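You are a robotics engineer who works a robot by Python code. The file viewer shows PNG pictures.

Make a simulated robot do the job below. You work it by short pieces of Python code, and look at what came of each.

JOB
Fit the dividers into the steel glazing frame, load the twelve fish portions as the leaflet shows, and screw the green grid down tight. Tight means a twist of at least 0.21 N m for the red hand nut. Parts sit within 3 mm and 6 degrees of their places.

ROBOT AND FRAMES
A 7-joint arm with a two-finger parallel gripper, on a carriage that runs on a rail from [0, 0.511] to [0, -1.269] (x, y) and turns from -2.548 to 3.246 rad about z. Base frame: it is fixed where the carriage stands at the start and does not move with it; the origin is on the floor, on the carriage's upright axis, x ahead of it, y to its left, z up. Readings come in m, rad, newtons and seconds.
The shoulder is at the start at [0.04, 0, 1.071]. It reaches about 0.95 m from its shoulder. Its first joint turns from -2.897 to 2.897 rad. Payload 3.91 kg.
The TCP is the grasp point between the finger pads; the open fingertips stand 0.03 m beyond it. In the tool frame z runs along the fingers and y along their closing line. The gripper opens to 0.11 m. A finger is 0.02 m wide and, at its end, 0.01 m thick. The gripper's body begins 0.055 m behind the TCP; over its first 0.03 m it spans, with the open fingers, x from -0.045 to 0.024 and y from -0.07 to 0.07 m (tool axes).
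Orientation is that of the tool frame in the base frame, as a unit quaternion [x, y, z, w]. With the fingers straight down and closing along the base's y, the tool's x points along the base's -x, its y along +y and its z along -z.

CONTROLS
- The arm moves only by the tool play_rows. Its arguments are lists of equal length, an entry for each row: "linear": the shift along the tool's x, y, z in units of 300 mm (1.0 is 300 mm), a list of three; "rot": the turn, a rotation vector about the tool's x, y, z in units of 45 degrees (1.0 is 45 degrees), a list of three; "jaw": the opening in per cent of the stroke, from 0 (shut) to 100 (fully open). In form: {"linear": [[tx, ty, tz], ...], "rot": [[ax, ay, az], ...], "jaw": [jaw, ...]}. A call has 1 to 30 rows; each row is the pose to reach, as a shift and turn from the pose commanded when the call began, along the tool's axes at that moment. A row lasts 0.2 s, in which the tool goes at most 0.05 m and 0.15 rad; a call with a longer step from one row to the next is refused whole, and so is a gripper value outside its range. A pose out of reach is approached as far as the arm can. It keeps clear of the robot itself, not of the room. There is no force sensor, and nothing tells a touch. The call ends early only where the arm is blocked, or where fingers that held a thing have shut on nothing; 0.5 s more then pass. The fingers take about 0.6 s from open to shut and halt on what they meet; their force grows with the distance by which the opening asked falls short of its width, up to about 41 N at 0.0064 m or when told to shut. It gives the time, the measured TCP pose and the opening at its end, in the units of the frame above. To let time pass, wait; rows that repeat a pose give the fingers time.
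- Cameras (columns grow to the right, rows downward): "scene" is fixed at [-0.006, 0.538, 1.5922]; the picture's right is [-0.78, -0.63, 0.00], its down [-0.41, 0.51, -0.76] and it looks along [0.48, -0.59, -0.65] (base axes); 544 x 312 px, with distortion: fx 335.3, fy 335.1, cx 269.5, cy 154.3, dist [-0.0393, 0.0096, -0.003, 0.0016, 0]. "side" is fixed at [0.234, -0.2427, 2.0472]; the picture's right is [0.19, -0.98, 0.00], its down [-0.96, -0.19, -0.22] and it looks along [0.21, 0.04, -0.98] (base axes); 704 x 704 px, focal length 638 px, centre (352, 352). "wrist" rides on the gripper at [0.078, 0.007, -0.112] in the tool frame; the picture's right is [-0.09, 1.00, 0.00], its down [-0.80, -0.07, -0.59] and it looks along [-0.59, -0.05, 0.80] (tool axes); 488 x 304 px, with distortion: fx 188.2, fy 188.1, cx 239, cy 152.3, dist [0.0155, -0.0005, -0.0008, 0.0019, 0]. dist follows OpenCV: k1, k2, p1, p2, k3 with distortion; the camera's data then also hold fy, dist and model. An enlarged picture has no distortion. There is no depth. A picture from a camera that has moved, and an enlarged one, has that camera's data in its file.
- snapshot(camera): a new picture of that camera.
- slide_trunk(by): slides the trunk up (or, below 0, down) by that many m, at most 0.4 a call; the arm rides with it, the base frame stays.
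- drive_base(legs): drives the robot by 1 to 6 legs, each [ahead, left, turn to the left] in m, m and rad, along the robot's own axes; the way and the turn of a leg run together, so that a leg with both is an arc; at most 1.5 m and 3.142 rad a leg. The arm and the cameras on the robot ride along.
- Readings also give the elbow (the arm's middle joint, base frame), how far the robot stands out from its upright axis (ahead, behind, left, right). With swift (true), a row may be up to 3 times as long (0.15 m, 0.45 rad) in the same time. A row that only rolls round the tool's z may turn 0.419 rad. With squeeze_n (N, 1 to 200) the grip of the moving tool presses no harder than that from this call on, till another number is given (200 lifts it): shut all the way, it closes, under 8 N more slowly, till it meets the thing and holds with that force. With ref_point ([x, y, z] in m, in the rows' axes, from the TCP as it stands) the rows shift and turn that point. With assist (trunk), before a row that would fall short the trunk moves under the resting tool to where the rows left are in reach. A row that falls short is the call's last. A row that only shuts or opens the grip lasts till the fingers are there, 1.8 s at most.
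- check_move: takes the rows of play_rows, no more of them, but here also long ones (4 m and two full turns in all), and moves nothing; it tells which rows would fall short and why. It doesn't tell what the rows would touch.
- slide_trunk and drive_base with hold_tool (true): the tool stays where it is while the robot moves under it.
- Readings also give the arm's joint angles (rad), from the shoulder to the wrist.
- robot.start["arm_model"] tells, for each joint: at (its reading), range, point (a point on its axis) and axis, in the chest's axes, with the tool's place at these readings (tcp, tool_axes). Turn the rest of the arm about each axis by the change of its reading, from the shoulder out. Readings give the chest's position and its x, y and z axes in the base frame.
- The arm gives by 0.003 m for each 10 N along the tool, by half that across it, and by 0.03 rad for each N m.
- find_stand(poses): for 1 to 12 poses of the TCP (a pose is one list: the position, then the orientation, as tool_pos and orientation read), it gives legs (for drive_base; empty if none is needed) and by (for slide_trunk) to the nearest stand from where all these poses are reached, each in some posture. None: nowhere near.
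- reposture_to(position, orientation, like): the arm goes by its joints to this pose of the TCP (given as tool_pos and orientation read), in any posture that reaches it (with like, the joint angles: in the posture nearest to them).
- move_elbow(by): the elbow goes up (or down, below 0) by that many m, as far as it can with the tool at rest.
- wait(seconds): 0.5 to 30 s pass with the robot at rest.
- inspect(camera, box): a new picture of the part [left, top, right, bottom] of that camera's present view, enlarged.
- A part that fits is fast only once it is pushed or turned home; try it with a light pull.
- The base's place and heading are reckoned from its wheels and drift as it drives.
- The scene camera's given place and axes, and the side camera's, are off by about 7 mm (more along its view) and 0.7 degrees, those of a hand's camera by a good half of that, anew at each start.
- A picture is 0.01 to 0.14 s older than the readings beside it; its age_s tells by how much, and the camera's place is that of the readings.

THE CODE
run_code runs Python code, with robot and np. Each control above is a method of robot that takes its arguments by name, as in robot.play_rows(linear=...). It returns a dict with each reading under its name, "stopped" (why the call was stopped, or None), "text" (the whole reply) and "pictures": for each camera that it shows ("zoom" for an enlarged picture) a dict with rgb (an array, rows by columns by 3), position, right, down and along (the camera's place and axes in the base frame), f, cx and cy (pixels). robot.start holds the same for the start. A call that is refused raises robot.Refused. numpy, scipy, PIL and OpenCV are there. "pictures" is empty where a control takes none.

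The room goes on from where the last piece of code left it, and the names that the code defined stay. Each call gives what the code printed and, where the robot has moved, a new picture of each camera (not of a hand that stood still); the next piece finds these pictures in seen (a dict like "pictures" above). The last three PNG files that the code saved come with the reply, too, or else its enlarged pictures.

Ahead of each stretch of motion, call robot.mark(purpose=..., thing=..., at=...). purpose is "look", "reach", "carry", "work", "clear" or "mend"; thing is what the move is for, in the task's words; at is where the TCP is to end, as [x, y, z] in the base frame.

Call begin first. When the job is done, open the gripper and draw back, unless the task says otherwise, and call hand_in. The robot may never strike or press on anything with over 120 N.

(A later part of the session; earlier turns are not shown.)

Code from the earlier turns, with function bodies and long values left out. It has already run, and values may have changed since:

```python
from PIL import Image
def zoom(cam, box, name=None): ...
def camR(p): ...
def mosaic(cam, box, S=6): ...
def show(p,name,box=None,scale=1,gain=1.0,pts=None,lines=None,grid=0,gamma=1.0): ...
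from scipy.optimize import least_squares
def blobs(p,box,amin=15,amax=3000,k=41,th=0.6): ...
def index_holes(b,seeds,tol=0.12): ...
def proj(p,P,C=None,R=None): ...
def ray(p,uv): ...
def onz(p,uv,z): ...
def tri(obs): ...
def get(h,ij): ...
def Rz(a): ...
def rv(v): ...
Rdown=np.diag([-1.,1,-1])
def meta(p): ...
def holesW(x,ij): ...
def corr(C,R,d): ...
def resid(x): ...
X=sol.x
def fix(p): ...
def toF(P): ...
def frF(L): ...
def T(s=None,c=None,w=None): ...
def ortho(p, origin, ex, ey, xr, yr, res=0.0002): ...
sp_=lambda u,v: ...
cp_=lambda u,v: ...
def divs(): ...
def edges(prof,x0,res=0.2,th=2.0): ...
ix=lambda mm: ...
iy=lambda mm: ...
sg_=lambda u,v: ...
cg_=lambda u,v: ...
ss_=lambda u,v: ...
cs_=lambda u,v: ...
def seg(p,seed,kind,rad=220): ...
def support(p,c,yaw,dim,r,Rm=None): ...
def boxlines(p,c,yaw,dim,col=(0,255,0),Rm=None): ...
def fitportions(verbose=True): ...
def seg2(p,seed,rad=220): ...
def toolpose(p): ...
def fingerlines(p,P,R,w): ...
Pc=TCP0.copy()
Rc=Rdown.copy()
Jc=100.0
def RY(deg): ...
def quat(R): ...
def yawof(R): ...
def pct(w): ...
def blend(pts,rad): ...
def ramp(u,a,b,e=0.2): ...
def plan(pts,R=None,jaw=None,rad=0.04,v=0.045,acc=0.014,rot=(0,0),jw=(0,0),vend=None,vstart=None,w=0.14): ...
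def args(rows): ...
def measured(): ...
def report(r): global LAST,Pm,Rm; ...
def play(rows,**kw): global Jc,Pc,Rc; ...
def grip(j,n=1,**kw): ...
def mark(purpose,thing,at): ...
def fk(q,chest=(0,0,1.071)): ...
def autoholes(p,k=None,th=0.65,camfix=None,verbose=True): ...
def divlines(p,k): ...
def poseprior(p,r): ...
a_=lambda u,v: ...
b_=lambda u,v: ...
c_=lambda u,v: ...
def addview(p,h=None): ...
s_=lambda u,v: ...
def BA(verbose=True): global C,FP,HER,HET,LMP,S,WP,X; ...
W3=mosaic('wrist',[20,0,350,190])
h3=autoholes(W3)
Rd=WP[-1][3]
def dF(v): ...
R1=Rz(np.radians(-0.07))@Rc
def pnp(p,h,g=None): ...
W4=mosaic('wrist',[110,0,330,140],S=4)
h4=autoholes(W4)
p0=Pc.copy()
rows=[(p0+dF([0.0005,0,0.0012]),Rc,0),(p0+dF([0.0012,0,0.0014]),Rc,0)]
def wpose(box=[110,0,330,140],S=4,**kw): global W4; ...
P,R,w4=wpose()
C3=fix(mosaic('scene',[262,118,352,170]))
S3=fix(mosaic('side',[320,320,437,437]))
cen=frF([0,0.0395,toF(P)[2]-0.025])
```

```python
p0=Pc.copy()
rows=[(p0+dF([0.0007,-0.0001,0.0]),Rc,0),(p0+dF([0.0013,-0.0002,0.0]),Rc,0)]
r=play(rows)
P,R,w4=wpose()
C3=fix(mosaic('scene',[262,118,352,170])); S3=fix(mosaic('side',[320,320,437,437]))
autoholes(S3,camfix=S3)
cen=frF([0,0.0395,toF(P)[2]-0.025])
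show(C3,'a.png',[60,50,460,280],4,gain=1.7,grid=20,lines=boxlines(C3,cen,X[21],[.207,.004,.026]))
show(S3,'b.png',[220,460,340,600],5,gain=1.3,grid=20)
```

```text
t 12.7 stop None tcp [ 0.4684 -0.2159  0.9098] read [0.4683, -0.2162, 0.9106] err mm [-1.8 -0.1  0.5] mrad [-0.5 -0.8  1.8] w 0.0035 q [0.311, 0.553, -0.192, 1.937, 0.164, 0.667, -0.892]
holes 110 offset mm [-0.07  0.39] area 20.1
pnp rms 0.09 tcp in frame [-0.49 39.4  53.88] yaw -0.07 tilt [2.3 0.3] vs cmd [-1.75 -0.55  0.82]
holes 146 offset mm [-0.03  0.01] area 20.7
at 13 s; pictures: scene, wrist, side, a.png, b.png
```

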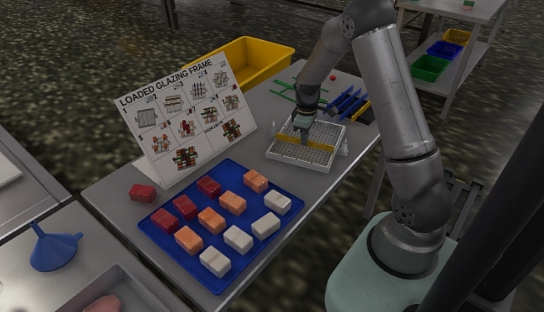

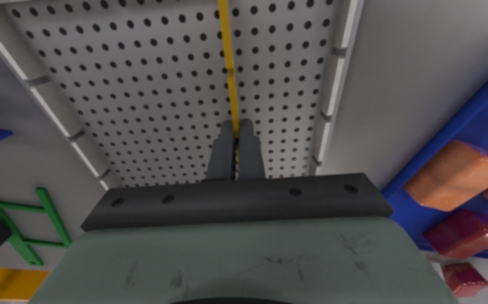

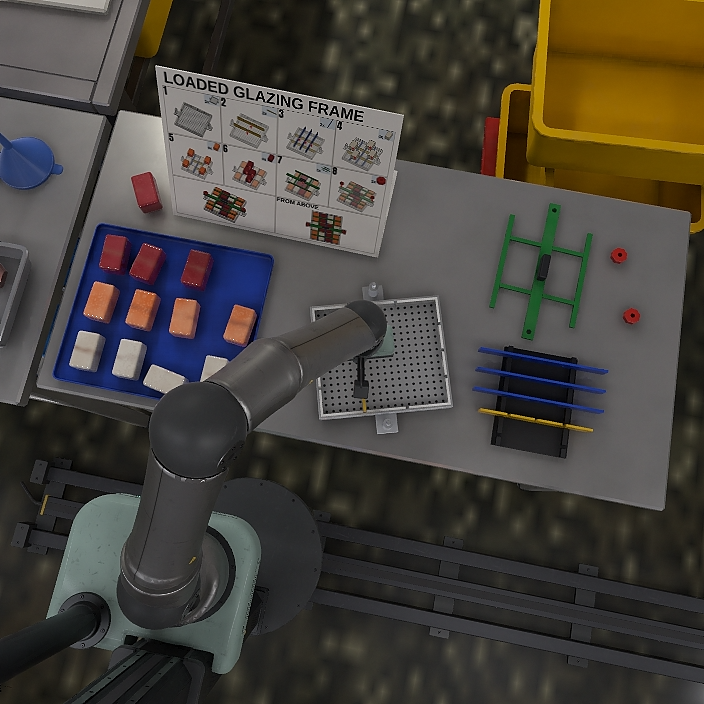

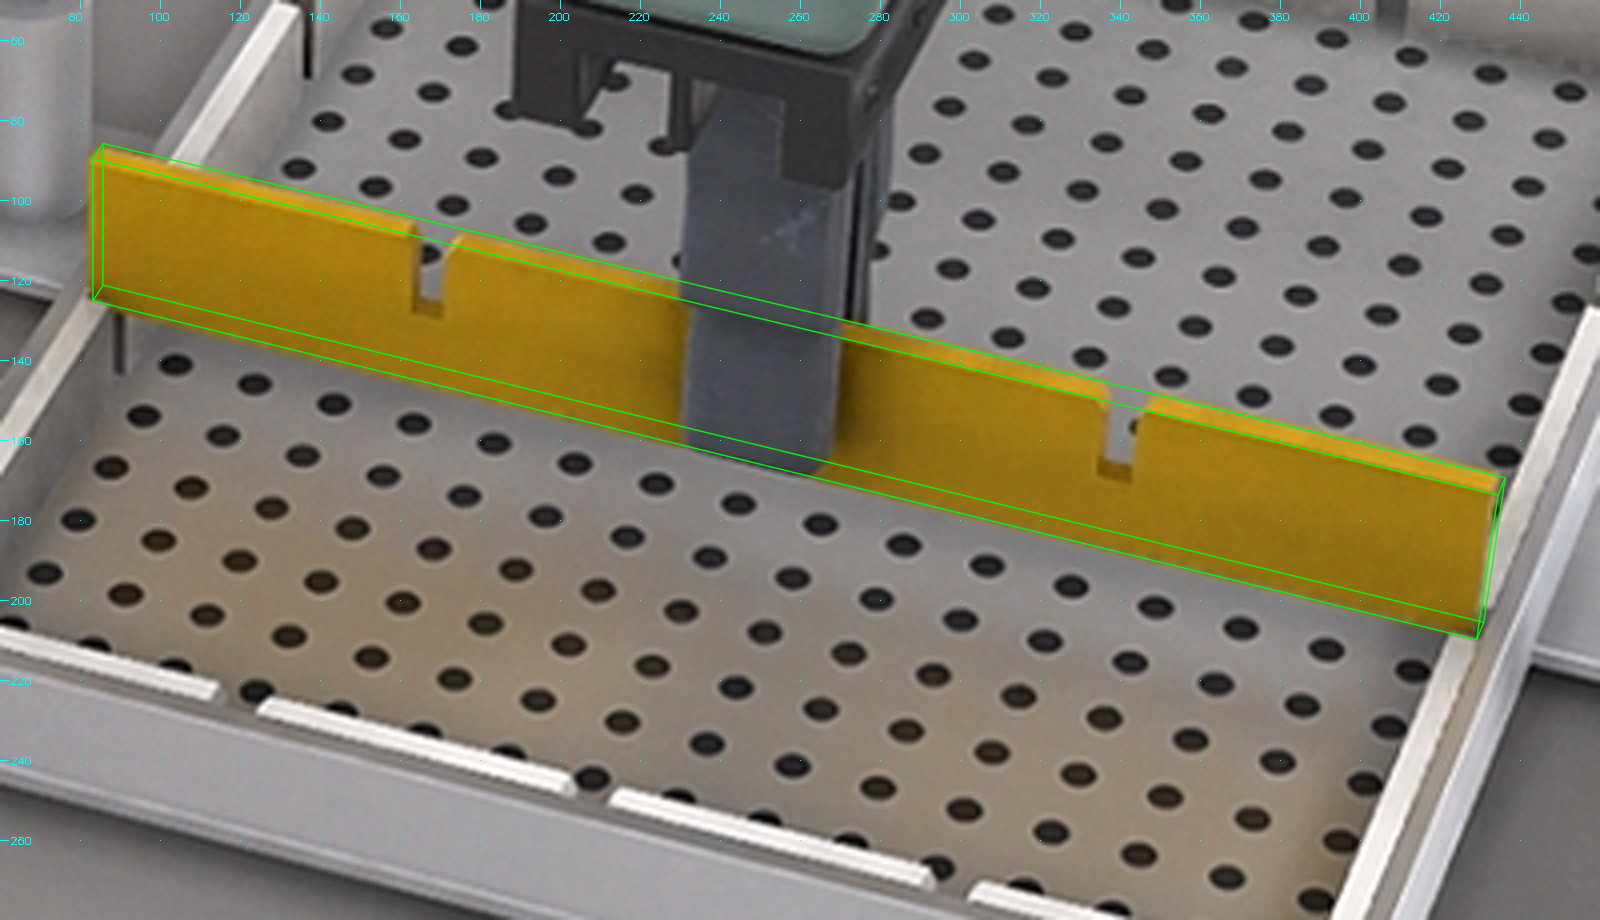

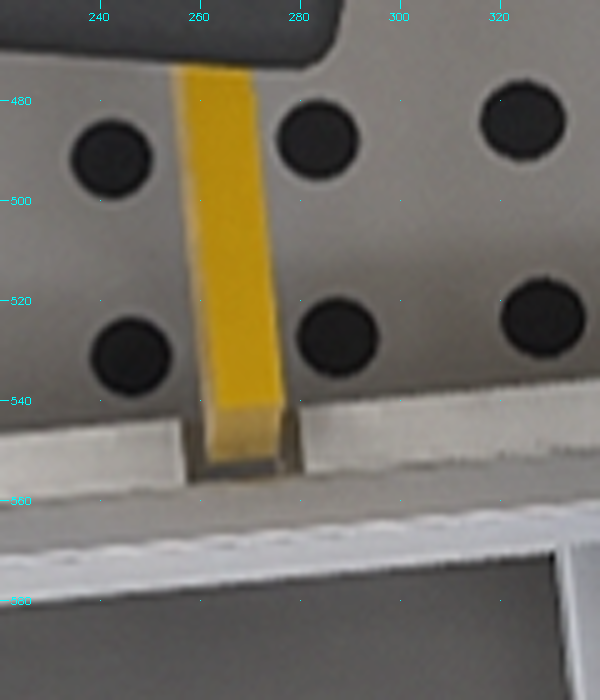

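```python
for box,S_ in (([110,0,330,140],4),([20,0,350,190],6),([20,0,350,190],3),([20,0,350,190],2)):
    P,R,w4=wpose(box,S_)
print(robot.snapshot(camera='wrist')['text'])
```

```text
holes 110 offset mm [-0.06  0.39] area 20.1
pnp rms 0.09 tcp in frame [-0.49 39.4  53.88] yaw -0.07 tilt [2.2 0.3] vs cmd [-1.75 -0.55  0.81]
holes 205 offset mm [-0.08  0.43] area 20.2
pnp rms 0.13 tcp in frame [-0.47 39.4  53.88] yaw -0.07 tilt [2.1 0.4] vs cmd [-1.74 -0.55  0.81]
holes 197 offset mm [-0.08  0.44] area 19.3
pnp rms 0.06 tcp in frame [-0.48 39.4  53.88] yaw -0.06 tilt [2.  0.4] vs cmd [-1.74 -0.55  0.82]
holes 157 offset mm [-0.08  0.47] area 18.0
pnp rms 0.08 tcp in frame [-0.5  39.37 53.91] yaw -0.07 tilt [2.3 0.3] vs cmd [-1.76 -0.58  0.84]
taken
at 13 s; pictures: 266_zoom.png, 267_zoom.png, 268_zoom.png
```

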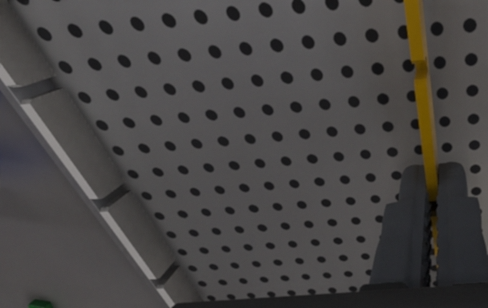

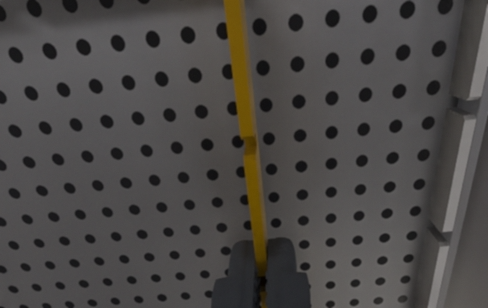

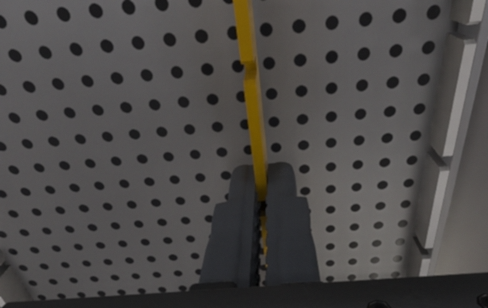

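```python
p0=Pc.copy()
rows=[(p0+dF([-0.0002,0,-0.003]),Rc,0),(p0+dF([-0.0005,0,-0.008]),Rc,0),(p0+dF([-0.0006,0,-0.013]),Rc,0),(p0+dF([-0.0006,0,-0.0165]),Rc,0)]
r=play(rows)
WB=[20,0,460,190]
P,R,w4=wpose(WB,3)
C3=fix(mosaic('scene',[262,118,352,170])); S3=fix(mosaic('side',[320,320,437,437]))
autoholes(S3,camfix=S3)
cen=frF([0,0.0395,0.013])
show(C3,'a.png',[60,50,460,280],4,gain=1.7,grid=20,lines=boxlines(C3,cen,X[21],[.207,.004,.026]))
```

```text
t 13.7 stop None tcp [ 0.4681 -0.217   0.8951] read [0.468, -0.216, 0.8942] err mm [-1.5 -0.9  2.3] mrad [ 1.3 -1.7  1.7] w 0.0035 q [0.319, 0.585, -0.183, 1.939, 0.173, 0.634, -0.899]
holes 175 offset mm [-0.69 -0.22] area 19.7
pnp rms 0.09 tcp in frame [-0.08 39.   38.28] yaw -0.03 tilt [2.5 0.8] vs cmd [-0.67 -0.65  1.71]
holes 140 offset mm [-0.02 -0.02] area 20.8
at 14 s; pictures: scene, wrist, side, a.png
```

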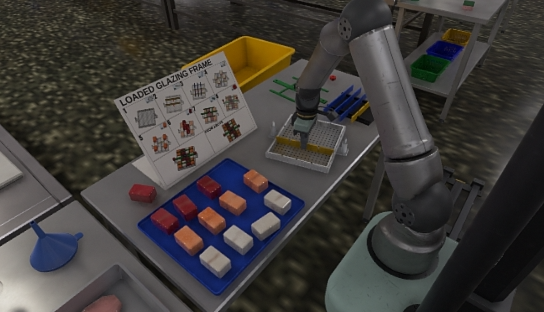

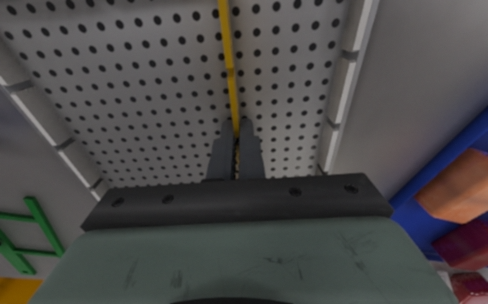

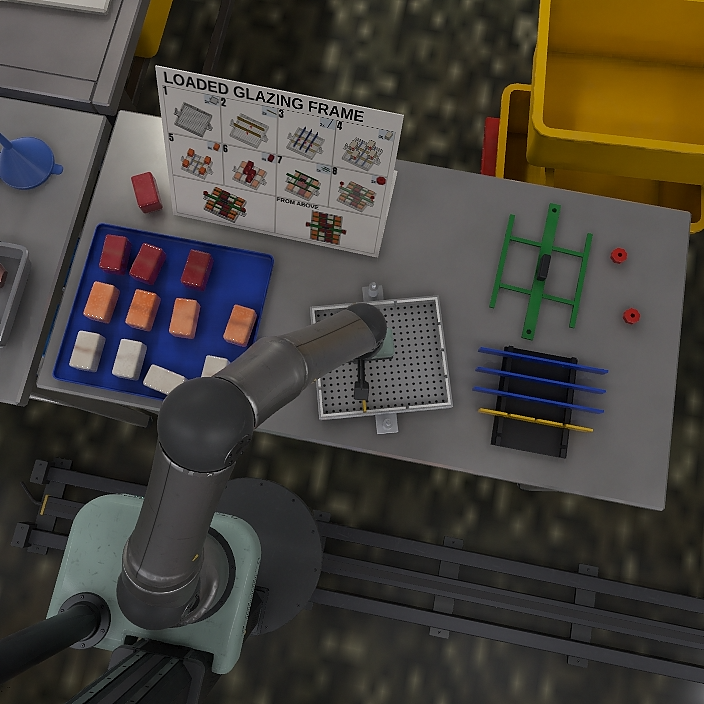

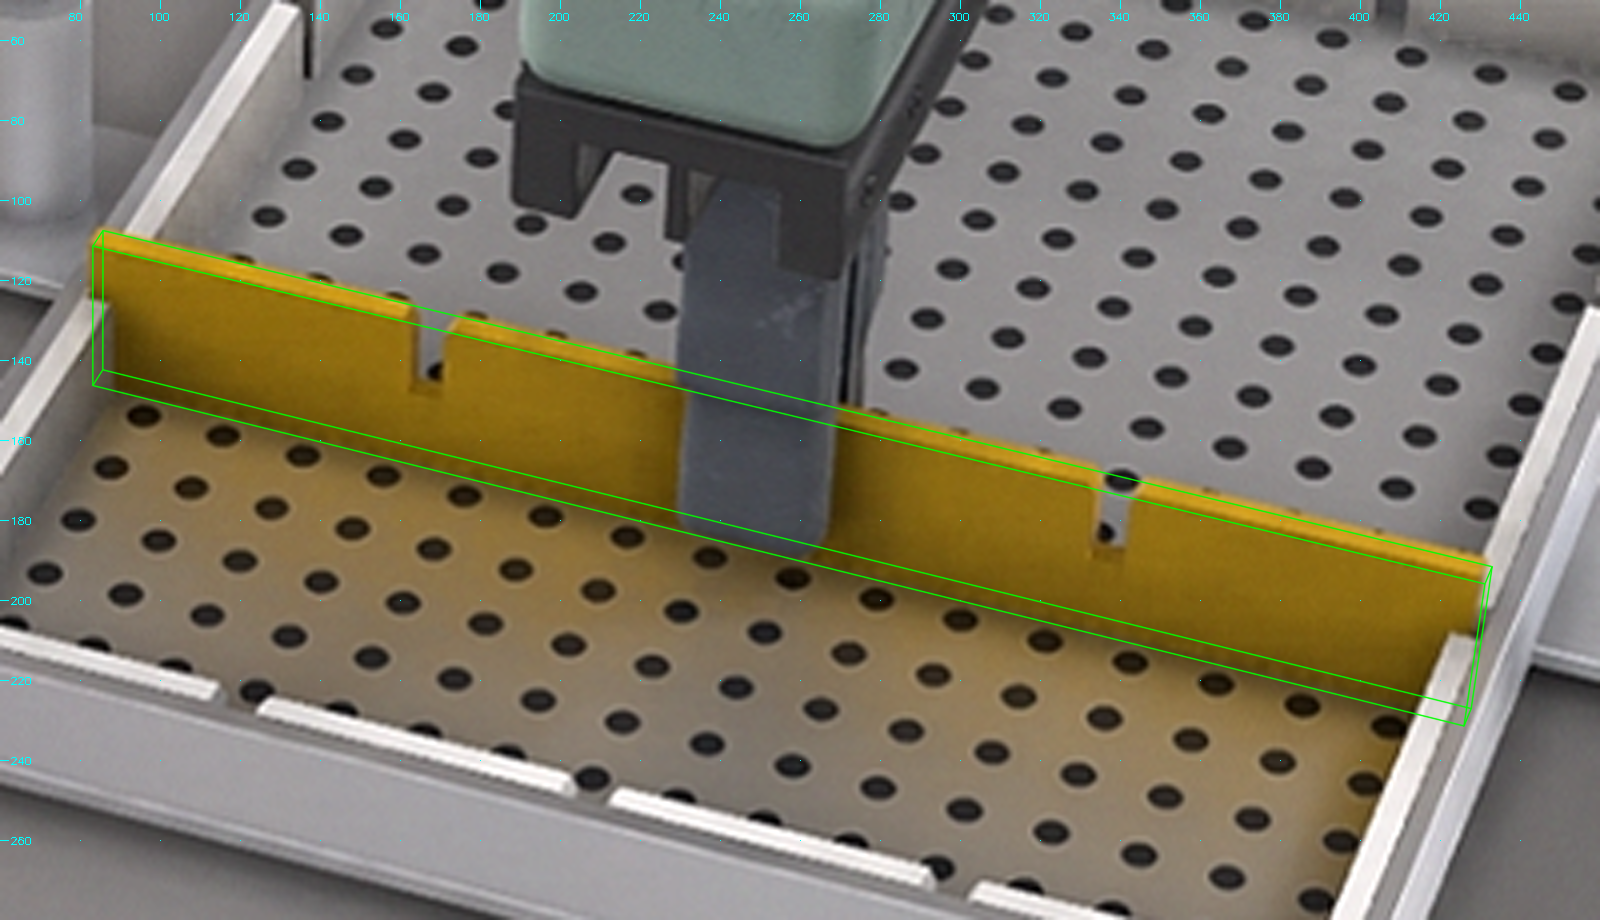

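```python
p0=Pc.copy()
mark('work','yellow divider',frF([0,0.0395,0.038]))
play([(p0+dF([-0.0008,0.0002,-0.0003]),Rc,0),(p0+dF([-0.0011,0.0002,-0.002]),Rc,0)])
P,R,w4=wpose(WB,3)
mark('clear','yellow divider',Pc+[0,0,0.06])
play([(Pc+[0,0,0.002],Rc,pct(0.008)),(Pc+[0,0,0.003],Rc,pct(0.02))])
D=divs()
G=D['y2'][0]+[0,0,0.012]; OFFR=np.array([0.0004,-0.0004,0.0006])
mark('reach','yellow divider',G)
rows=plan([[Pc[0],Pc[1],0.975],[G[0]-OFFR[0],G[1]-OFFR[1],0.975],G-OFFR],RY(np.degrees(D['y2'][1])-0.05),rad=[(0.055,0.08),(0.08,0.05)],rot=(0.03,0.045),vend=(0.025,0.012))
print(len(rows)); r=play(rows)
Wg=mosaic('wrist',[150,0,310,190],S=3); show(Wg,'a.png',scale=2,gain=1.5,grid=50)
```

```text
t 14.3 stop None tcp [ 0.4688 -0.2173  0.8944] read [0.4688, -0.217, 0.8921] err mm [ 0.2 -1.1  3.7] mrad [-0.8 -5.7  0.8] w 0.0035 q [0.321, 0.585, -0.182, 1.944, 0.175, 0.623, -0.901]
holes 177 offset mm [ 0.04 -1.01] area 19.6
pnp rms 0.07 tcp in frame [-0.23 39.26 37.5 ] yaw -0.10 tilt [ 7.  -2.8] vs cmd [ 0.22 -0.33  2.93]
t 15.0 stop None tcp [ 0.4694 -0.2153  0.8951] read [0.4692, -0.2151, 0.8941] err mm [0.8 0.8 1.4] mrad [-3.8  1.5  0.3] w 0.0203 q [0.314, 0.583, -0.185, 1.941, 0.168, 0.632, -0.892]
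b3 [ 0.5286 -0.4356  0.8844] [ 0.5304 -0.6753  0.8834] 0.08 0.08 mid [ 0.5295 -0.5554  0.8839] ang 90.32 len 0.2395
b2 [ 0.4905 -0.4357  0.8847] [ 0.4925 -0.6757  0.8835] 0.01 0.07 mid [ 0.4915 -0.5556  0.8841] ang 90.42 len 0.2397
b1 [ 0.4525 -0.4359  0.8847] [ 0.4545 -0.6759  0.8832] 0.05 0.01 mid [ 0.4535 -0.5558  0.8839] ang 90.42 len 0.2397
y2 [ 0.4146 -0.4528  0.8836] [ 0.4164 -0.6594  0.8837] 0.23 0.08 mid [ 0.4156 -0.5561  0.8837] ang 90.42 len 0.2067
y1 [ 0.3767 -0.453   0.8838] [ 0.3784 -0.6599  0.8836] 0.09 0.1 mid [ 0.3776 -0.5564  0.8837] ang 90.41 len 0.2069
17
t 18.8 stop None tcp [ 0.416  -0.5567  0.8946] read [0.416, -0.5586, 0.8941] err mm [ 0.9 -1.  -0.4] mrad [ 3.  -0.2 -0.3] w 0.0203 q [1.002, 1.002, 0.047, 1.087, -0.045, 1.056, -2.529]
at 19 s; pictures: scene, wrist, side, a.png
```

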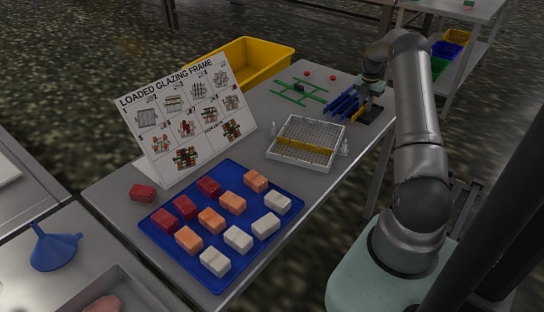

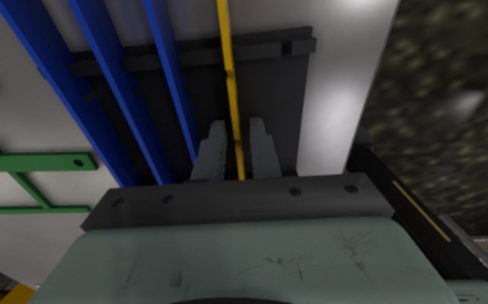

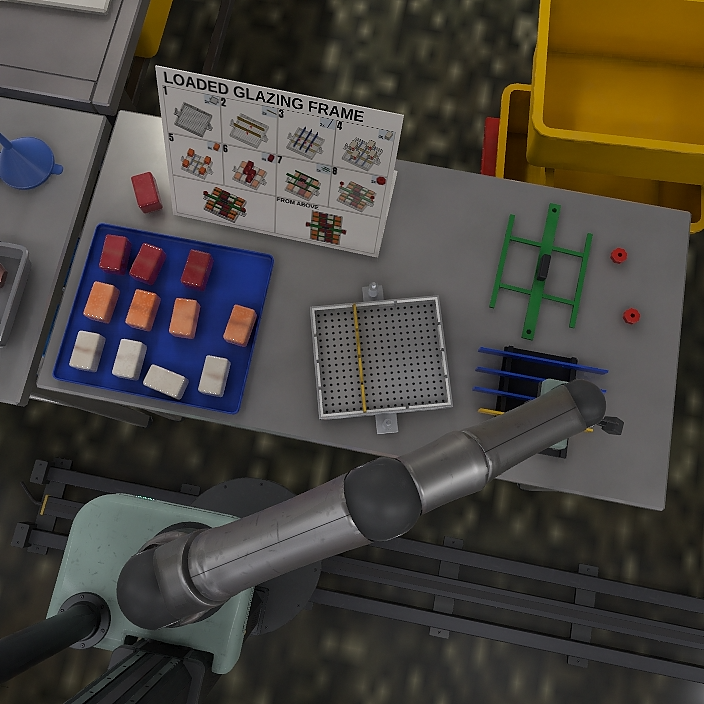

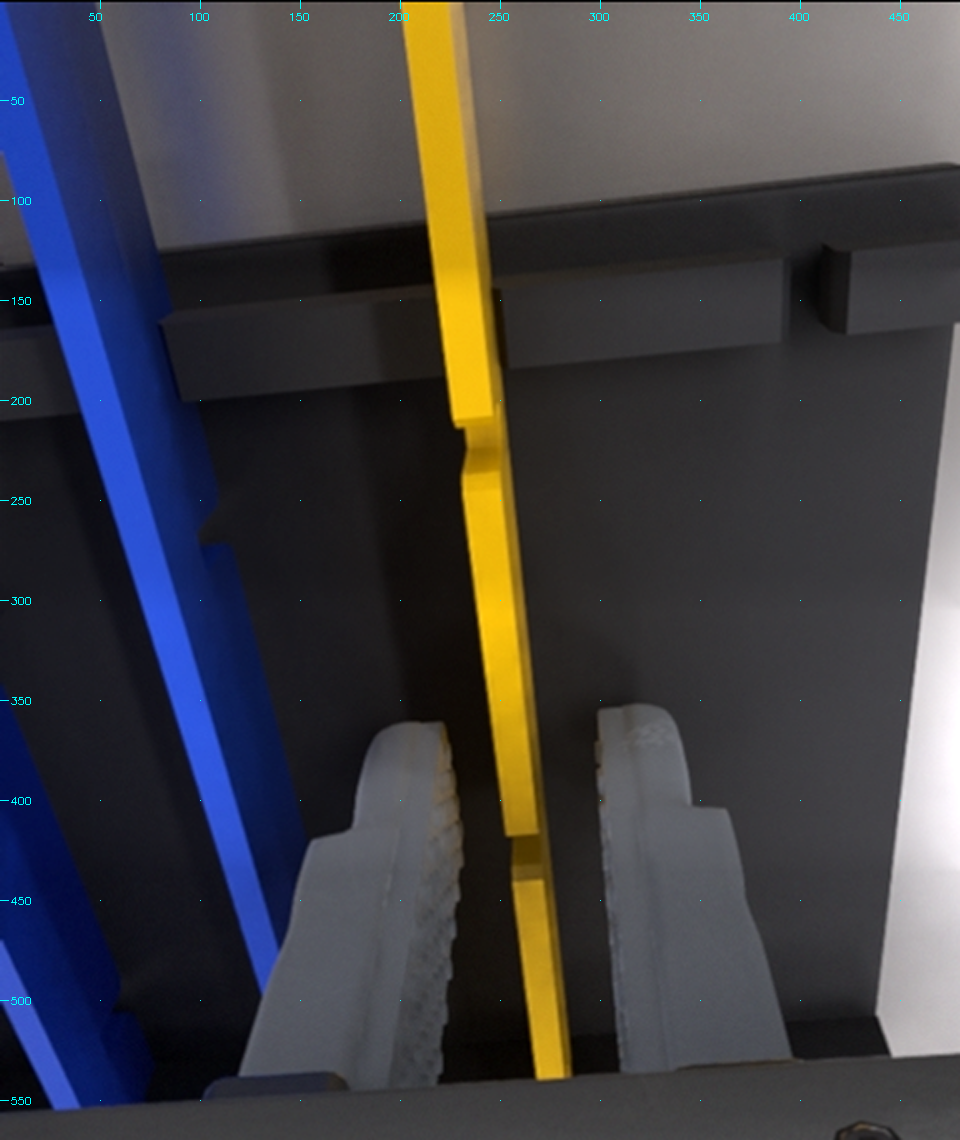

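```python
SF=fix(mosaic('side',[305,275,460,440]))
Image.fromarray(ortho(SF,frF([0,0,0.026]),-Rz(X[21])[:,1],-Rz(X[21])[:,0],(-0.06,-0.02),(-0.115,0.115),0.0002).transpose(1,0,2)).save('c.png')
r=grip(0)
assert 0.001<r['gripper_width']<0.006
def divpose(Lb,yaw,tilt,inhand=(0,0,0.037)):
    """TCP pose for the divider's bottom centre at frame point Lb; tilt>0 lowers the end that the hand faces"""
    R=Rz(X[21]+np.radians(yaw))@rv([0,np.radians(tilt),0])@Rdown
    return frF(Lb)-R@np.array(inhand),R
Ph,Rh=divpose([-0.002,-0.0395,0.024],-0.05,1.5,(-0.0008,0,0.037))
mark('carry','yellow divider',frF([0,-0.0395,0.037]))
OFF=np.array([0.0004,-0.0002,0.0])
rows=plan([[Pc[0],Pc[1],0.985],[Ph[0]-OFF[0],Ph[1]-OFF[1],0.985],Ph-OFF],Rh,rad=[(0.06,0.08),(0.08,0.05)],rot=(0.04,0.03),vstart=(0.015,0.012))
r=play(rows)
P,R,w4=wpose(WB,3)
C3=fix(mosaic('scene',[268,108,358,160])); S3=fix(mosaic('side',[340,285,457,425]))
cen=P+R@[-0.0008,0,0.024]
show(C3,'a.png',[60,50,460,280],4,gain=1.7,grid=20,lines=boxlines(C3,cen,0,[.207,.004,.026],Rm=R))
show(S3,'b.png',scale=1.3,gain=1.3,grid=50,lines=boxlines(S3,cen,0,[.207,.004,.026],Rm=R))
```

```text
t 19.4 stop None tcp [ 0.416  -0.5567  0.8947] read [0.416, -0.5586, 0.8942] err mm [ 0.9 -1.  -0.4] mrad [ 2.7 -0.2 -0.3] w 0.0031 q [1.002, 1.002, 0.047, 1.087, -0.047, 1.056, -2.529]
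t 23.1 stop None tcp [ 0.49   -0.2947  0.9188] read [0.4907, -0.2948, 0.9173] err mm [ 0.8 -2.4  1.6] mrad [ 0.7 -3.9  1.3] w 0.0031 q [0.398, 0.663, -0.239, 1.707, 0.176, 0.81, -1.0]
holes 190 offset mm [0.63 0.63] area 19.6
pnp rms 0.19 tcp in frame [ -2.44 -42.34  61.94] yaw 0.01 tilt [-23.1   0.6] vs cmd [ 0.62 -3.1   0.93]
at 23 s; pictures: scene, wrist, side, c.png, a.png, b.png
```

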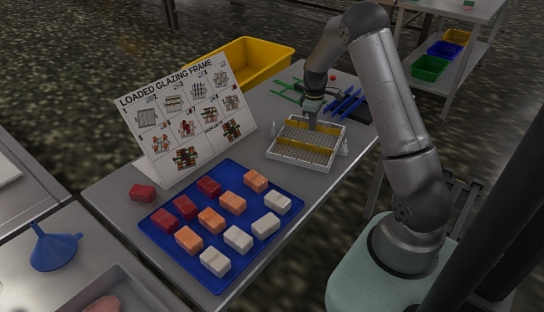

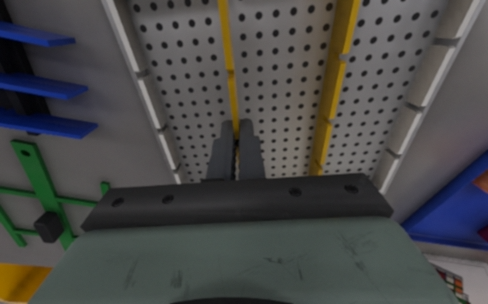

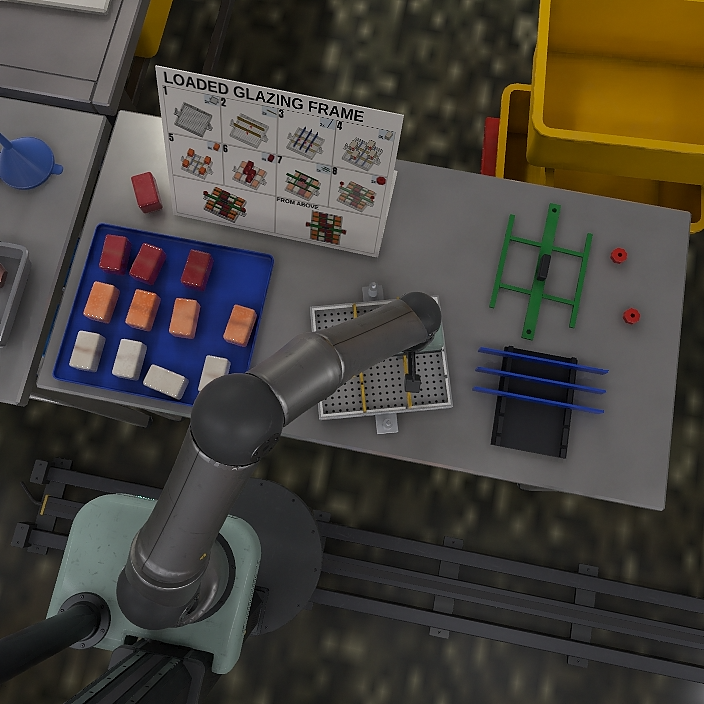

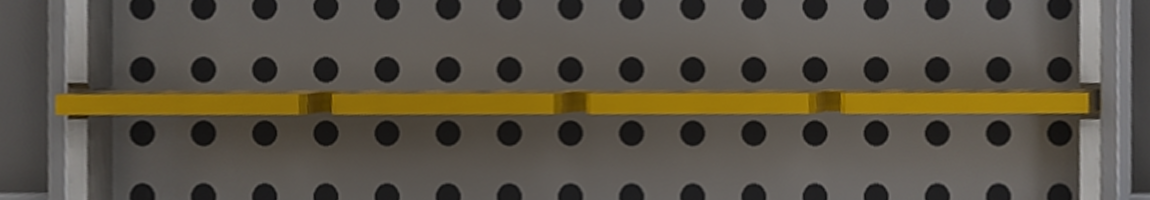

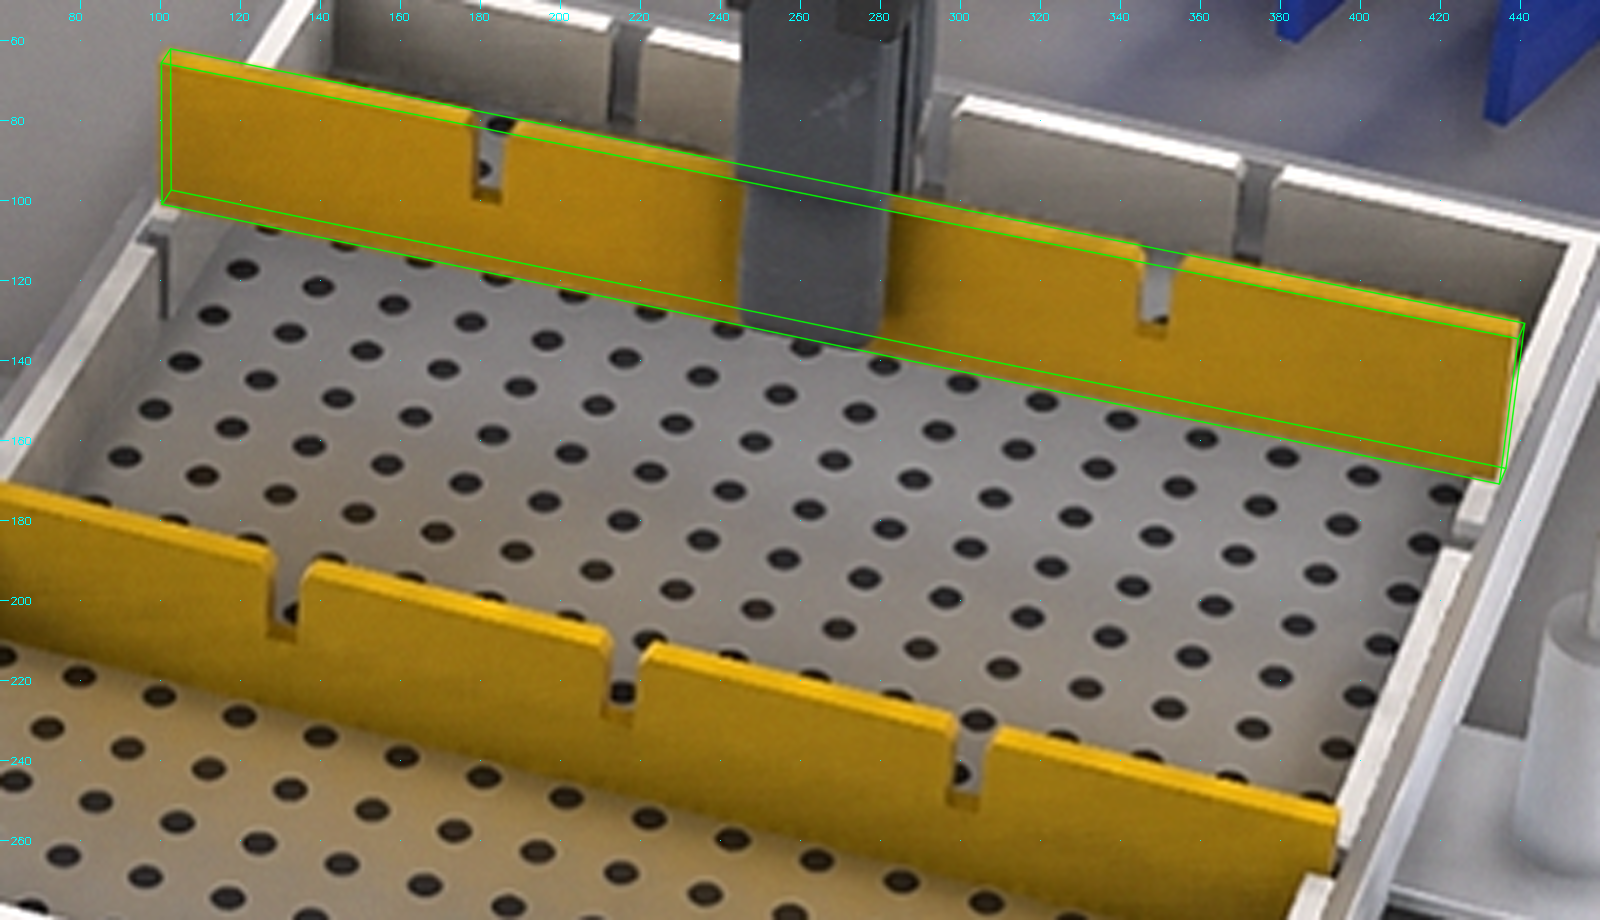

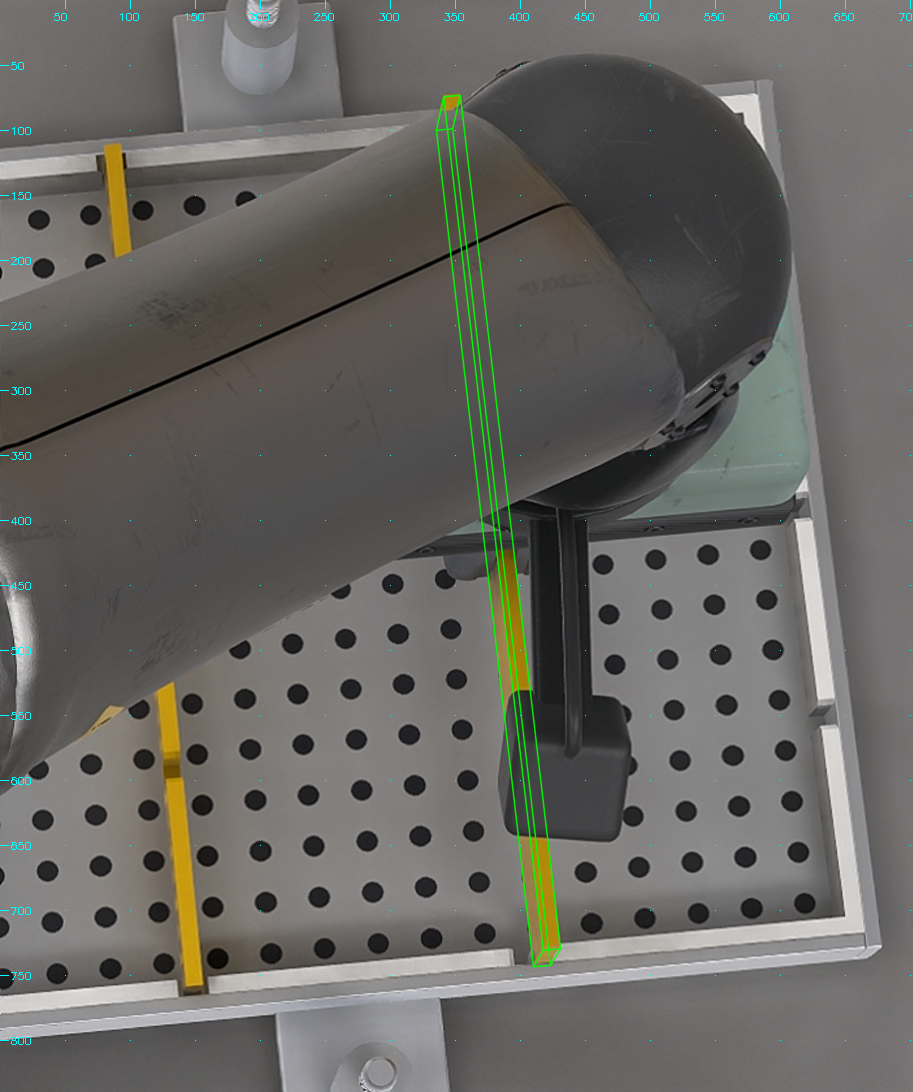

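```python
p0=Pc.copy()
r=play([(p0+dF([0.0001,0.0015,-0.0015]),Rc,0),(p0+dF([0.0002,0.0029,-0.004]),Rc,0)])
P,R,w4=wpose(WB,3)
def ends(P,R,ih,L):
    for s in(-1,1): print('  end',s,(toF(P+R@(np.array(ih)+[s*L/2,0,0]))*1000).round(2))
IH=[-0.001,0,0.037]; ends(P,R,IH,.207); show(W4,'a.png',scale=0.5)
```

```text
t 24.0 stop None tcp [ 0.4891 -0.2909  0.9129] read [0.4894, -0.2907, 0.9128] err mm [ 0.4 -1.5 -0.2] mrad [ 2.7 -1.5  1.5] w 0.0031 q [0.394, 0.665, -0.236, 1.721, 0.178, 0.796, -0.997]
holes 184 offset mm [0.26 0.39] area 19.4
pnp rms 0.07 tcp in frame [ -2.48 -38.33  57.38] yaw 0.06 tilt [-23.6   1.2] vs cmd [ 0.08 -2.1   0.37]
  end -1 [101.12 -38.18  17.93]
  end 1 [-105.82  -38.39   22.81]
at 24 s; pictures: scene, wrist, side, a.png
```

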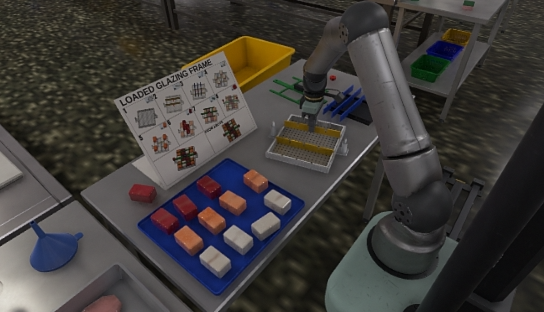

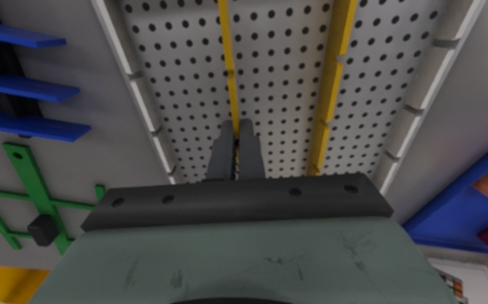

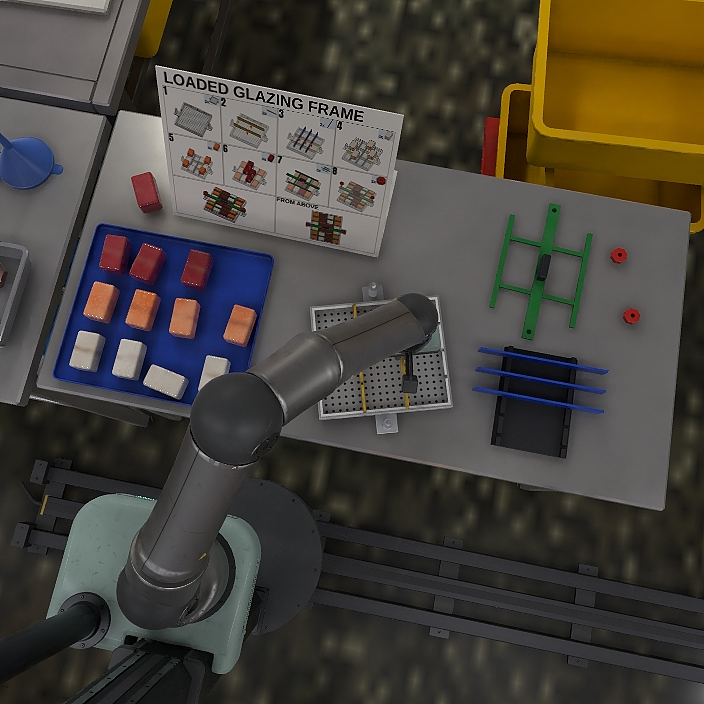

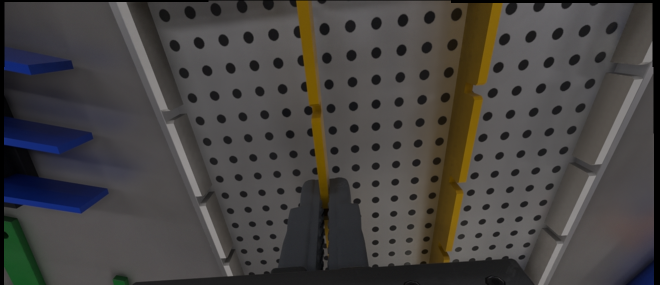

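```python
def relrows(steps,ih,axis_yaw=0.0):
    """steps: (along, across, dz in mm, tilt change in deg) of the held part's point ih, from the pose now commanded"""
    A=Rz(X[21]+np.radians(axis_yaw)); b0=Pc+Rc@np.array(ih); rows=[]
    for a,c,z,t in steps:
        R=rv(A[:,1]*np.radians(t))@Rc
        rows.append((b0+A@np.array([a,c,z])/1000-R@np.array(ih),R,Jc))
    return rows
r=play(relrows([(0.8,-0.8,-2,0),(1.9,-0.8,-3.9,0),(3.1,-0.8,-4.3,0),(3.2,-0.8,-5.6,-0.6),(3.1,-0.8,-7.2,-1.2)],IH))
P,R,w4=wpose(WB,3); ends(P,R,IH,.207); show(W4,'a.png',scale=0.5)
```

```text
t 25.2 stop None tcp [ 0.49   -0.2891  0.9082] read [0.4901, -0.2896, 0.9081] err mm [-1.1  0.4  2.3] mrad [-11.3  12.   -1.9] w 0.0031 q [0.389, 0.672, -0.234, 1.726, 0.18, 0.771, -0.99]
holes 183 offset mm [-0.83  1.4 ] area 19.7
pnp rms 0.12 tcp in frame [ -0.02 -37.88  52.27] yaw -0.17 tilt [-17.5  -7.3] vs cmd [-0.15 -0.87  2.47]
  end -1 [103.81 -38.47  13.45]
  end 1 [-103.15  -37.84   17.07]
at 25 s; pictures: scene, wrist, side, a.png
```

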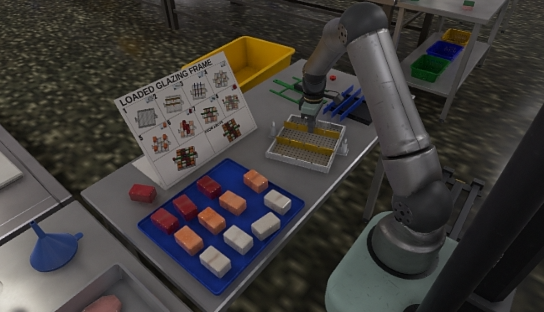

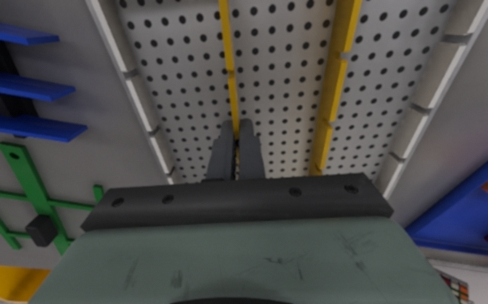

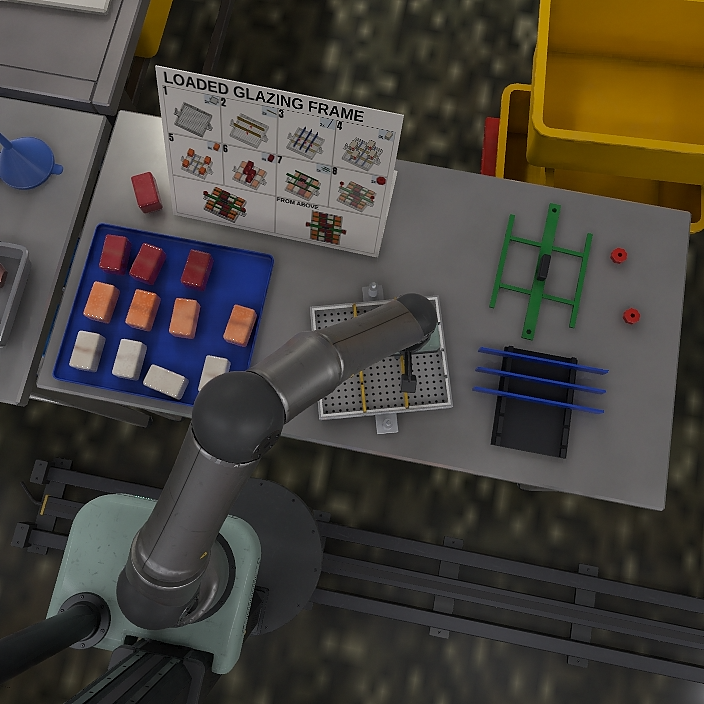

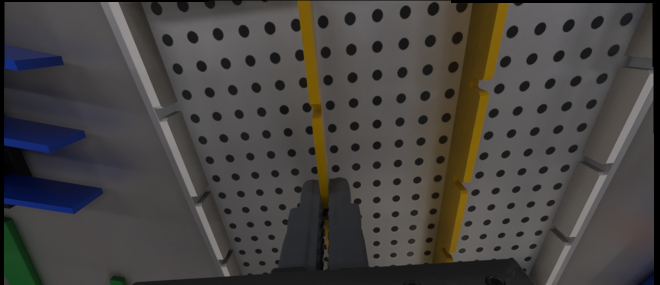

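```python
r=play(relrows([(0,-1.1,0.6,0),(0,-2.1,0.3,0)],IH))
P,R,w4=wpose(WB,3); ends(P,R,IH,.207); show(W4,'a.png',scale=0.5)
print('cmd'); ends(Pc,Rc,IH,.207)
```

```text
t 25.7 stop None tcp [ 0.4918 -0.2907  0.9078] read [0.4902, -0.2898, 0.908] err mm [0.1 0.8 1.6] mrad [-10.   10.9  -0.7] w 0.0031 q [0.393, 0.674, -0.232, 1.721, 0.182, 0.777, -0.993]
holes 183 offset mm [ 0.37 -0.67] area 19.3
pnp rms 0.12 tcp in frame [  0.01 -38.    52.21] yaw -0.10 tilt [-17.7  -4.8] vs cmd [-0.69  1.04  2.11]
  end -1 [103.84 -38.36  13.37]
  end 1 [-103.13  -37.99   17.03]
cmd
  end -1 [104.67 -39.28  12.55]
  end 1 [-102.33  -39.1    13.64]
at 26 s; pictures: scene, wrist, side, a.png
```

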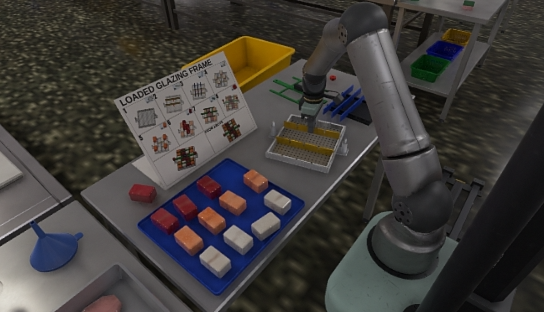

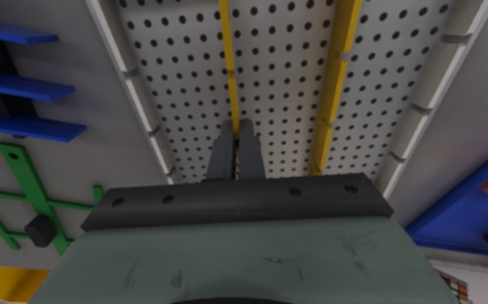

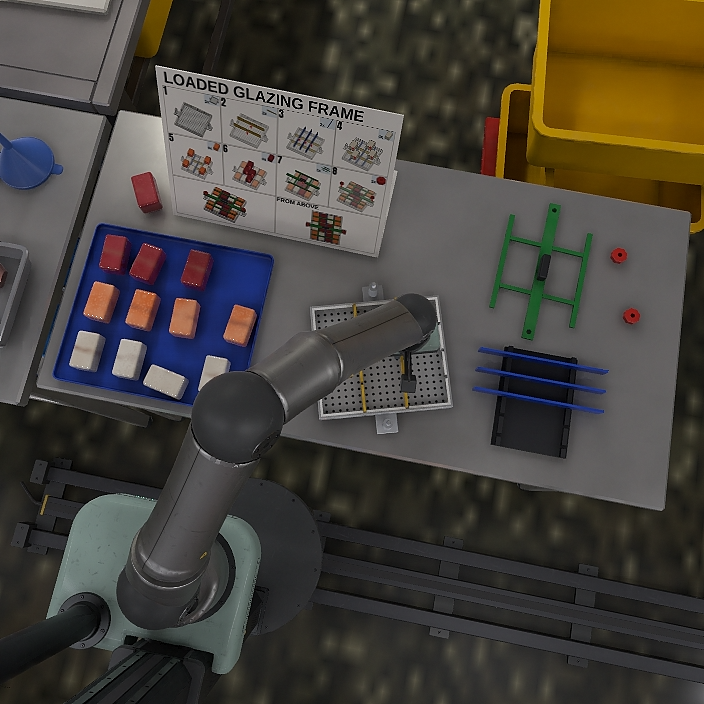

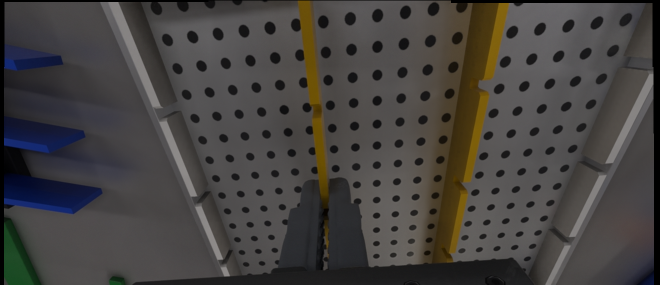

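```python
C3=fix(mosaic('scene',[268,108,358,160])); S3=fix(mosaic('side',[340,285,457,425]))
autoholes(S3,camfix=S3)
cen=P+R@[-0.001,0,0.024]
show(C3,'a.png',[60,50,460,280],4,gain=1.7,grid=20,lines=boxlines(C3,cen,0,[.207,.004,.026],Rm=R))
Image.fromarray(np.hstack([show(S3,None,[360,690,450,770],8,gain=1.3,grid=20,lines=boxlines(S3,cen,0,[.207,.004,.026],Rm=R)),show(S3,None,[360,690,450,770],8,gain=1.3,grid=20)])).save('b.png')
```

```text
holes 97 offset mm [-0.05  0.02] area 21.0
at 26 s; pictures: a.png, b.png
```

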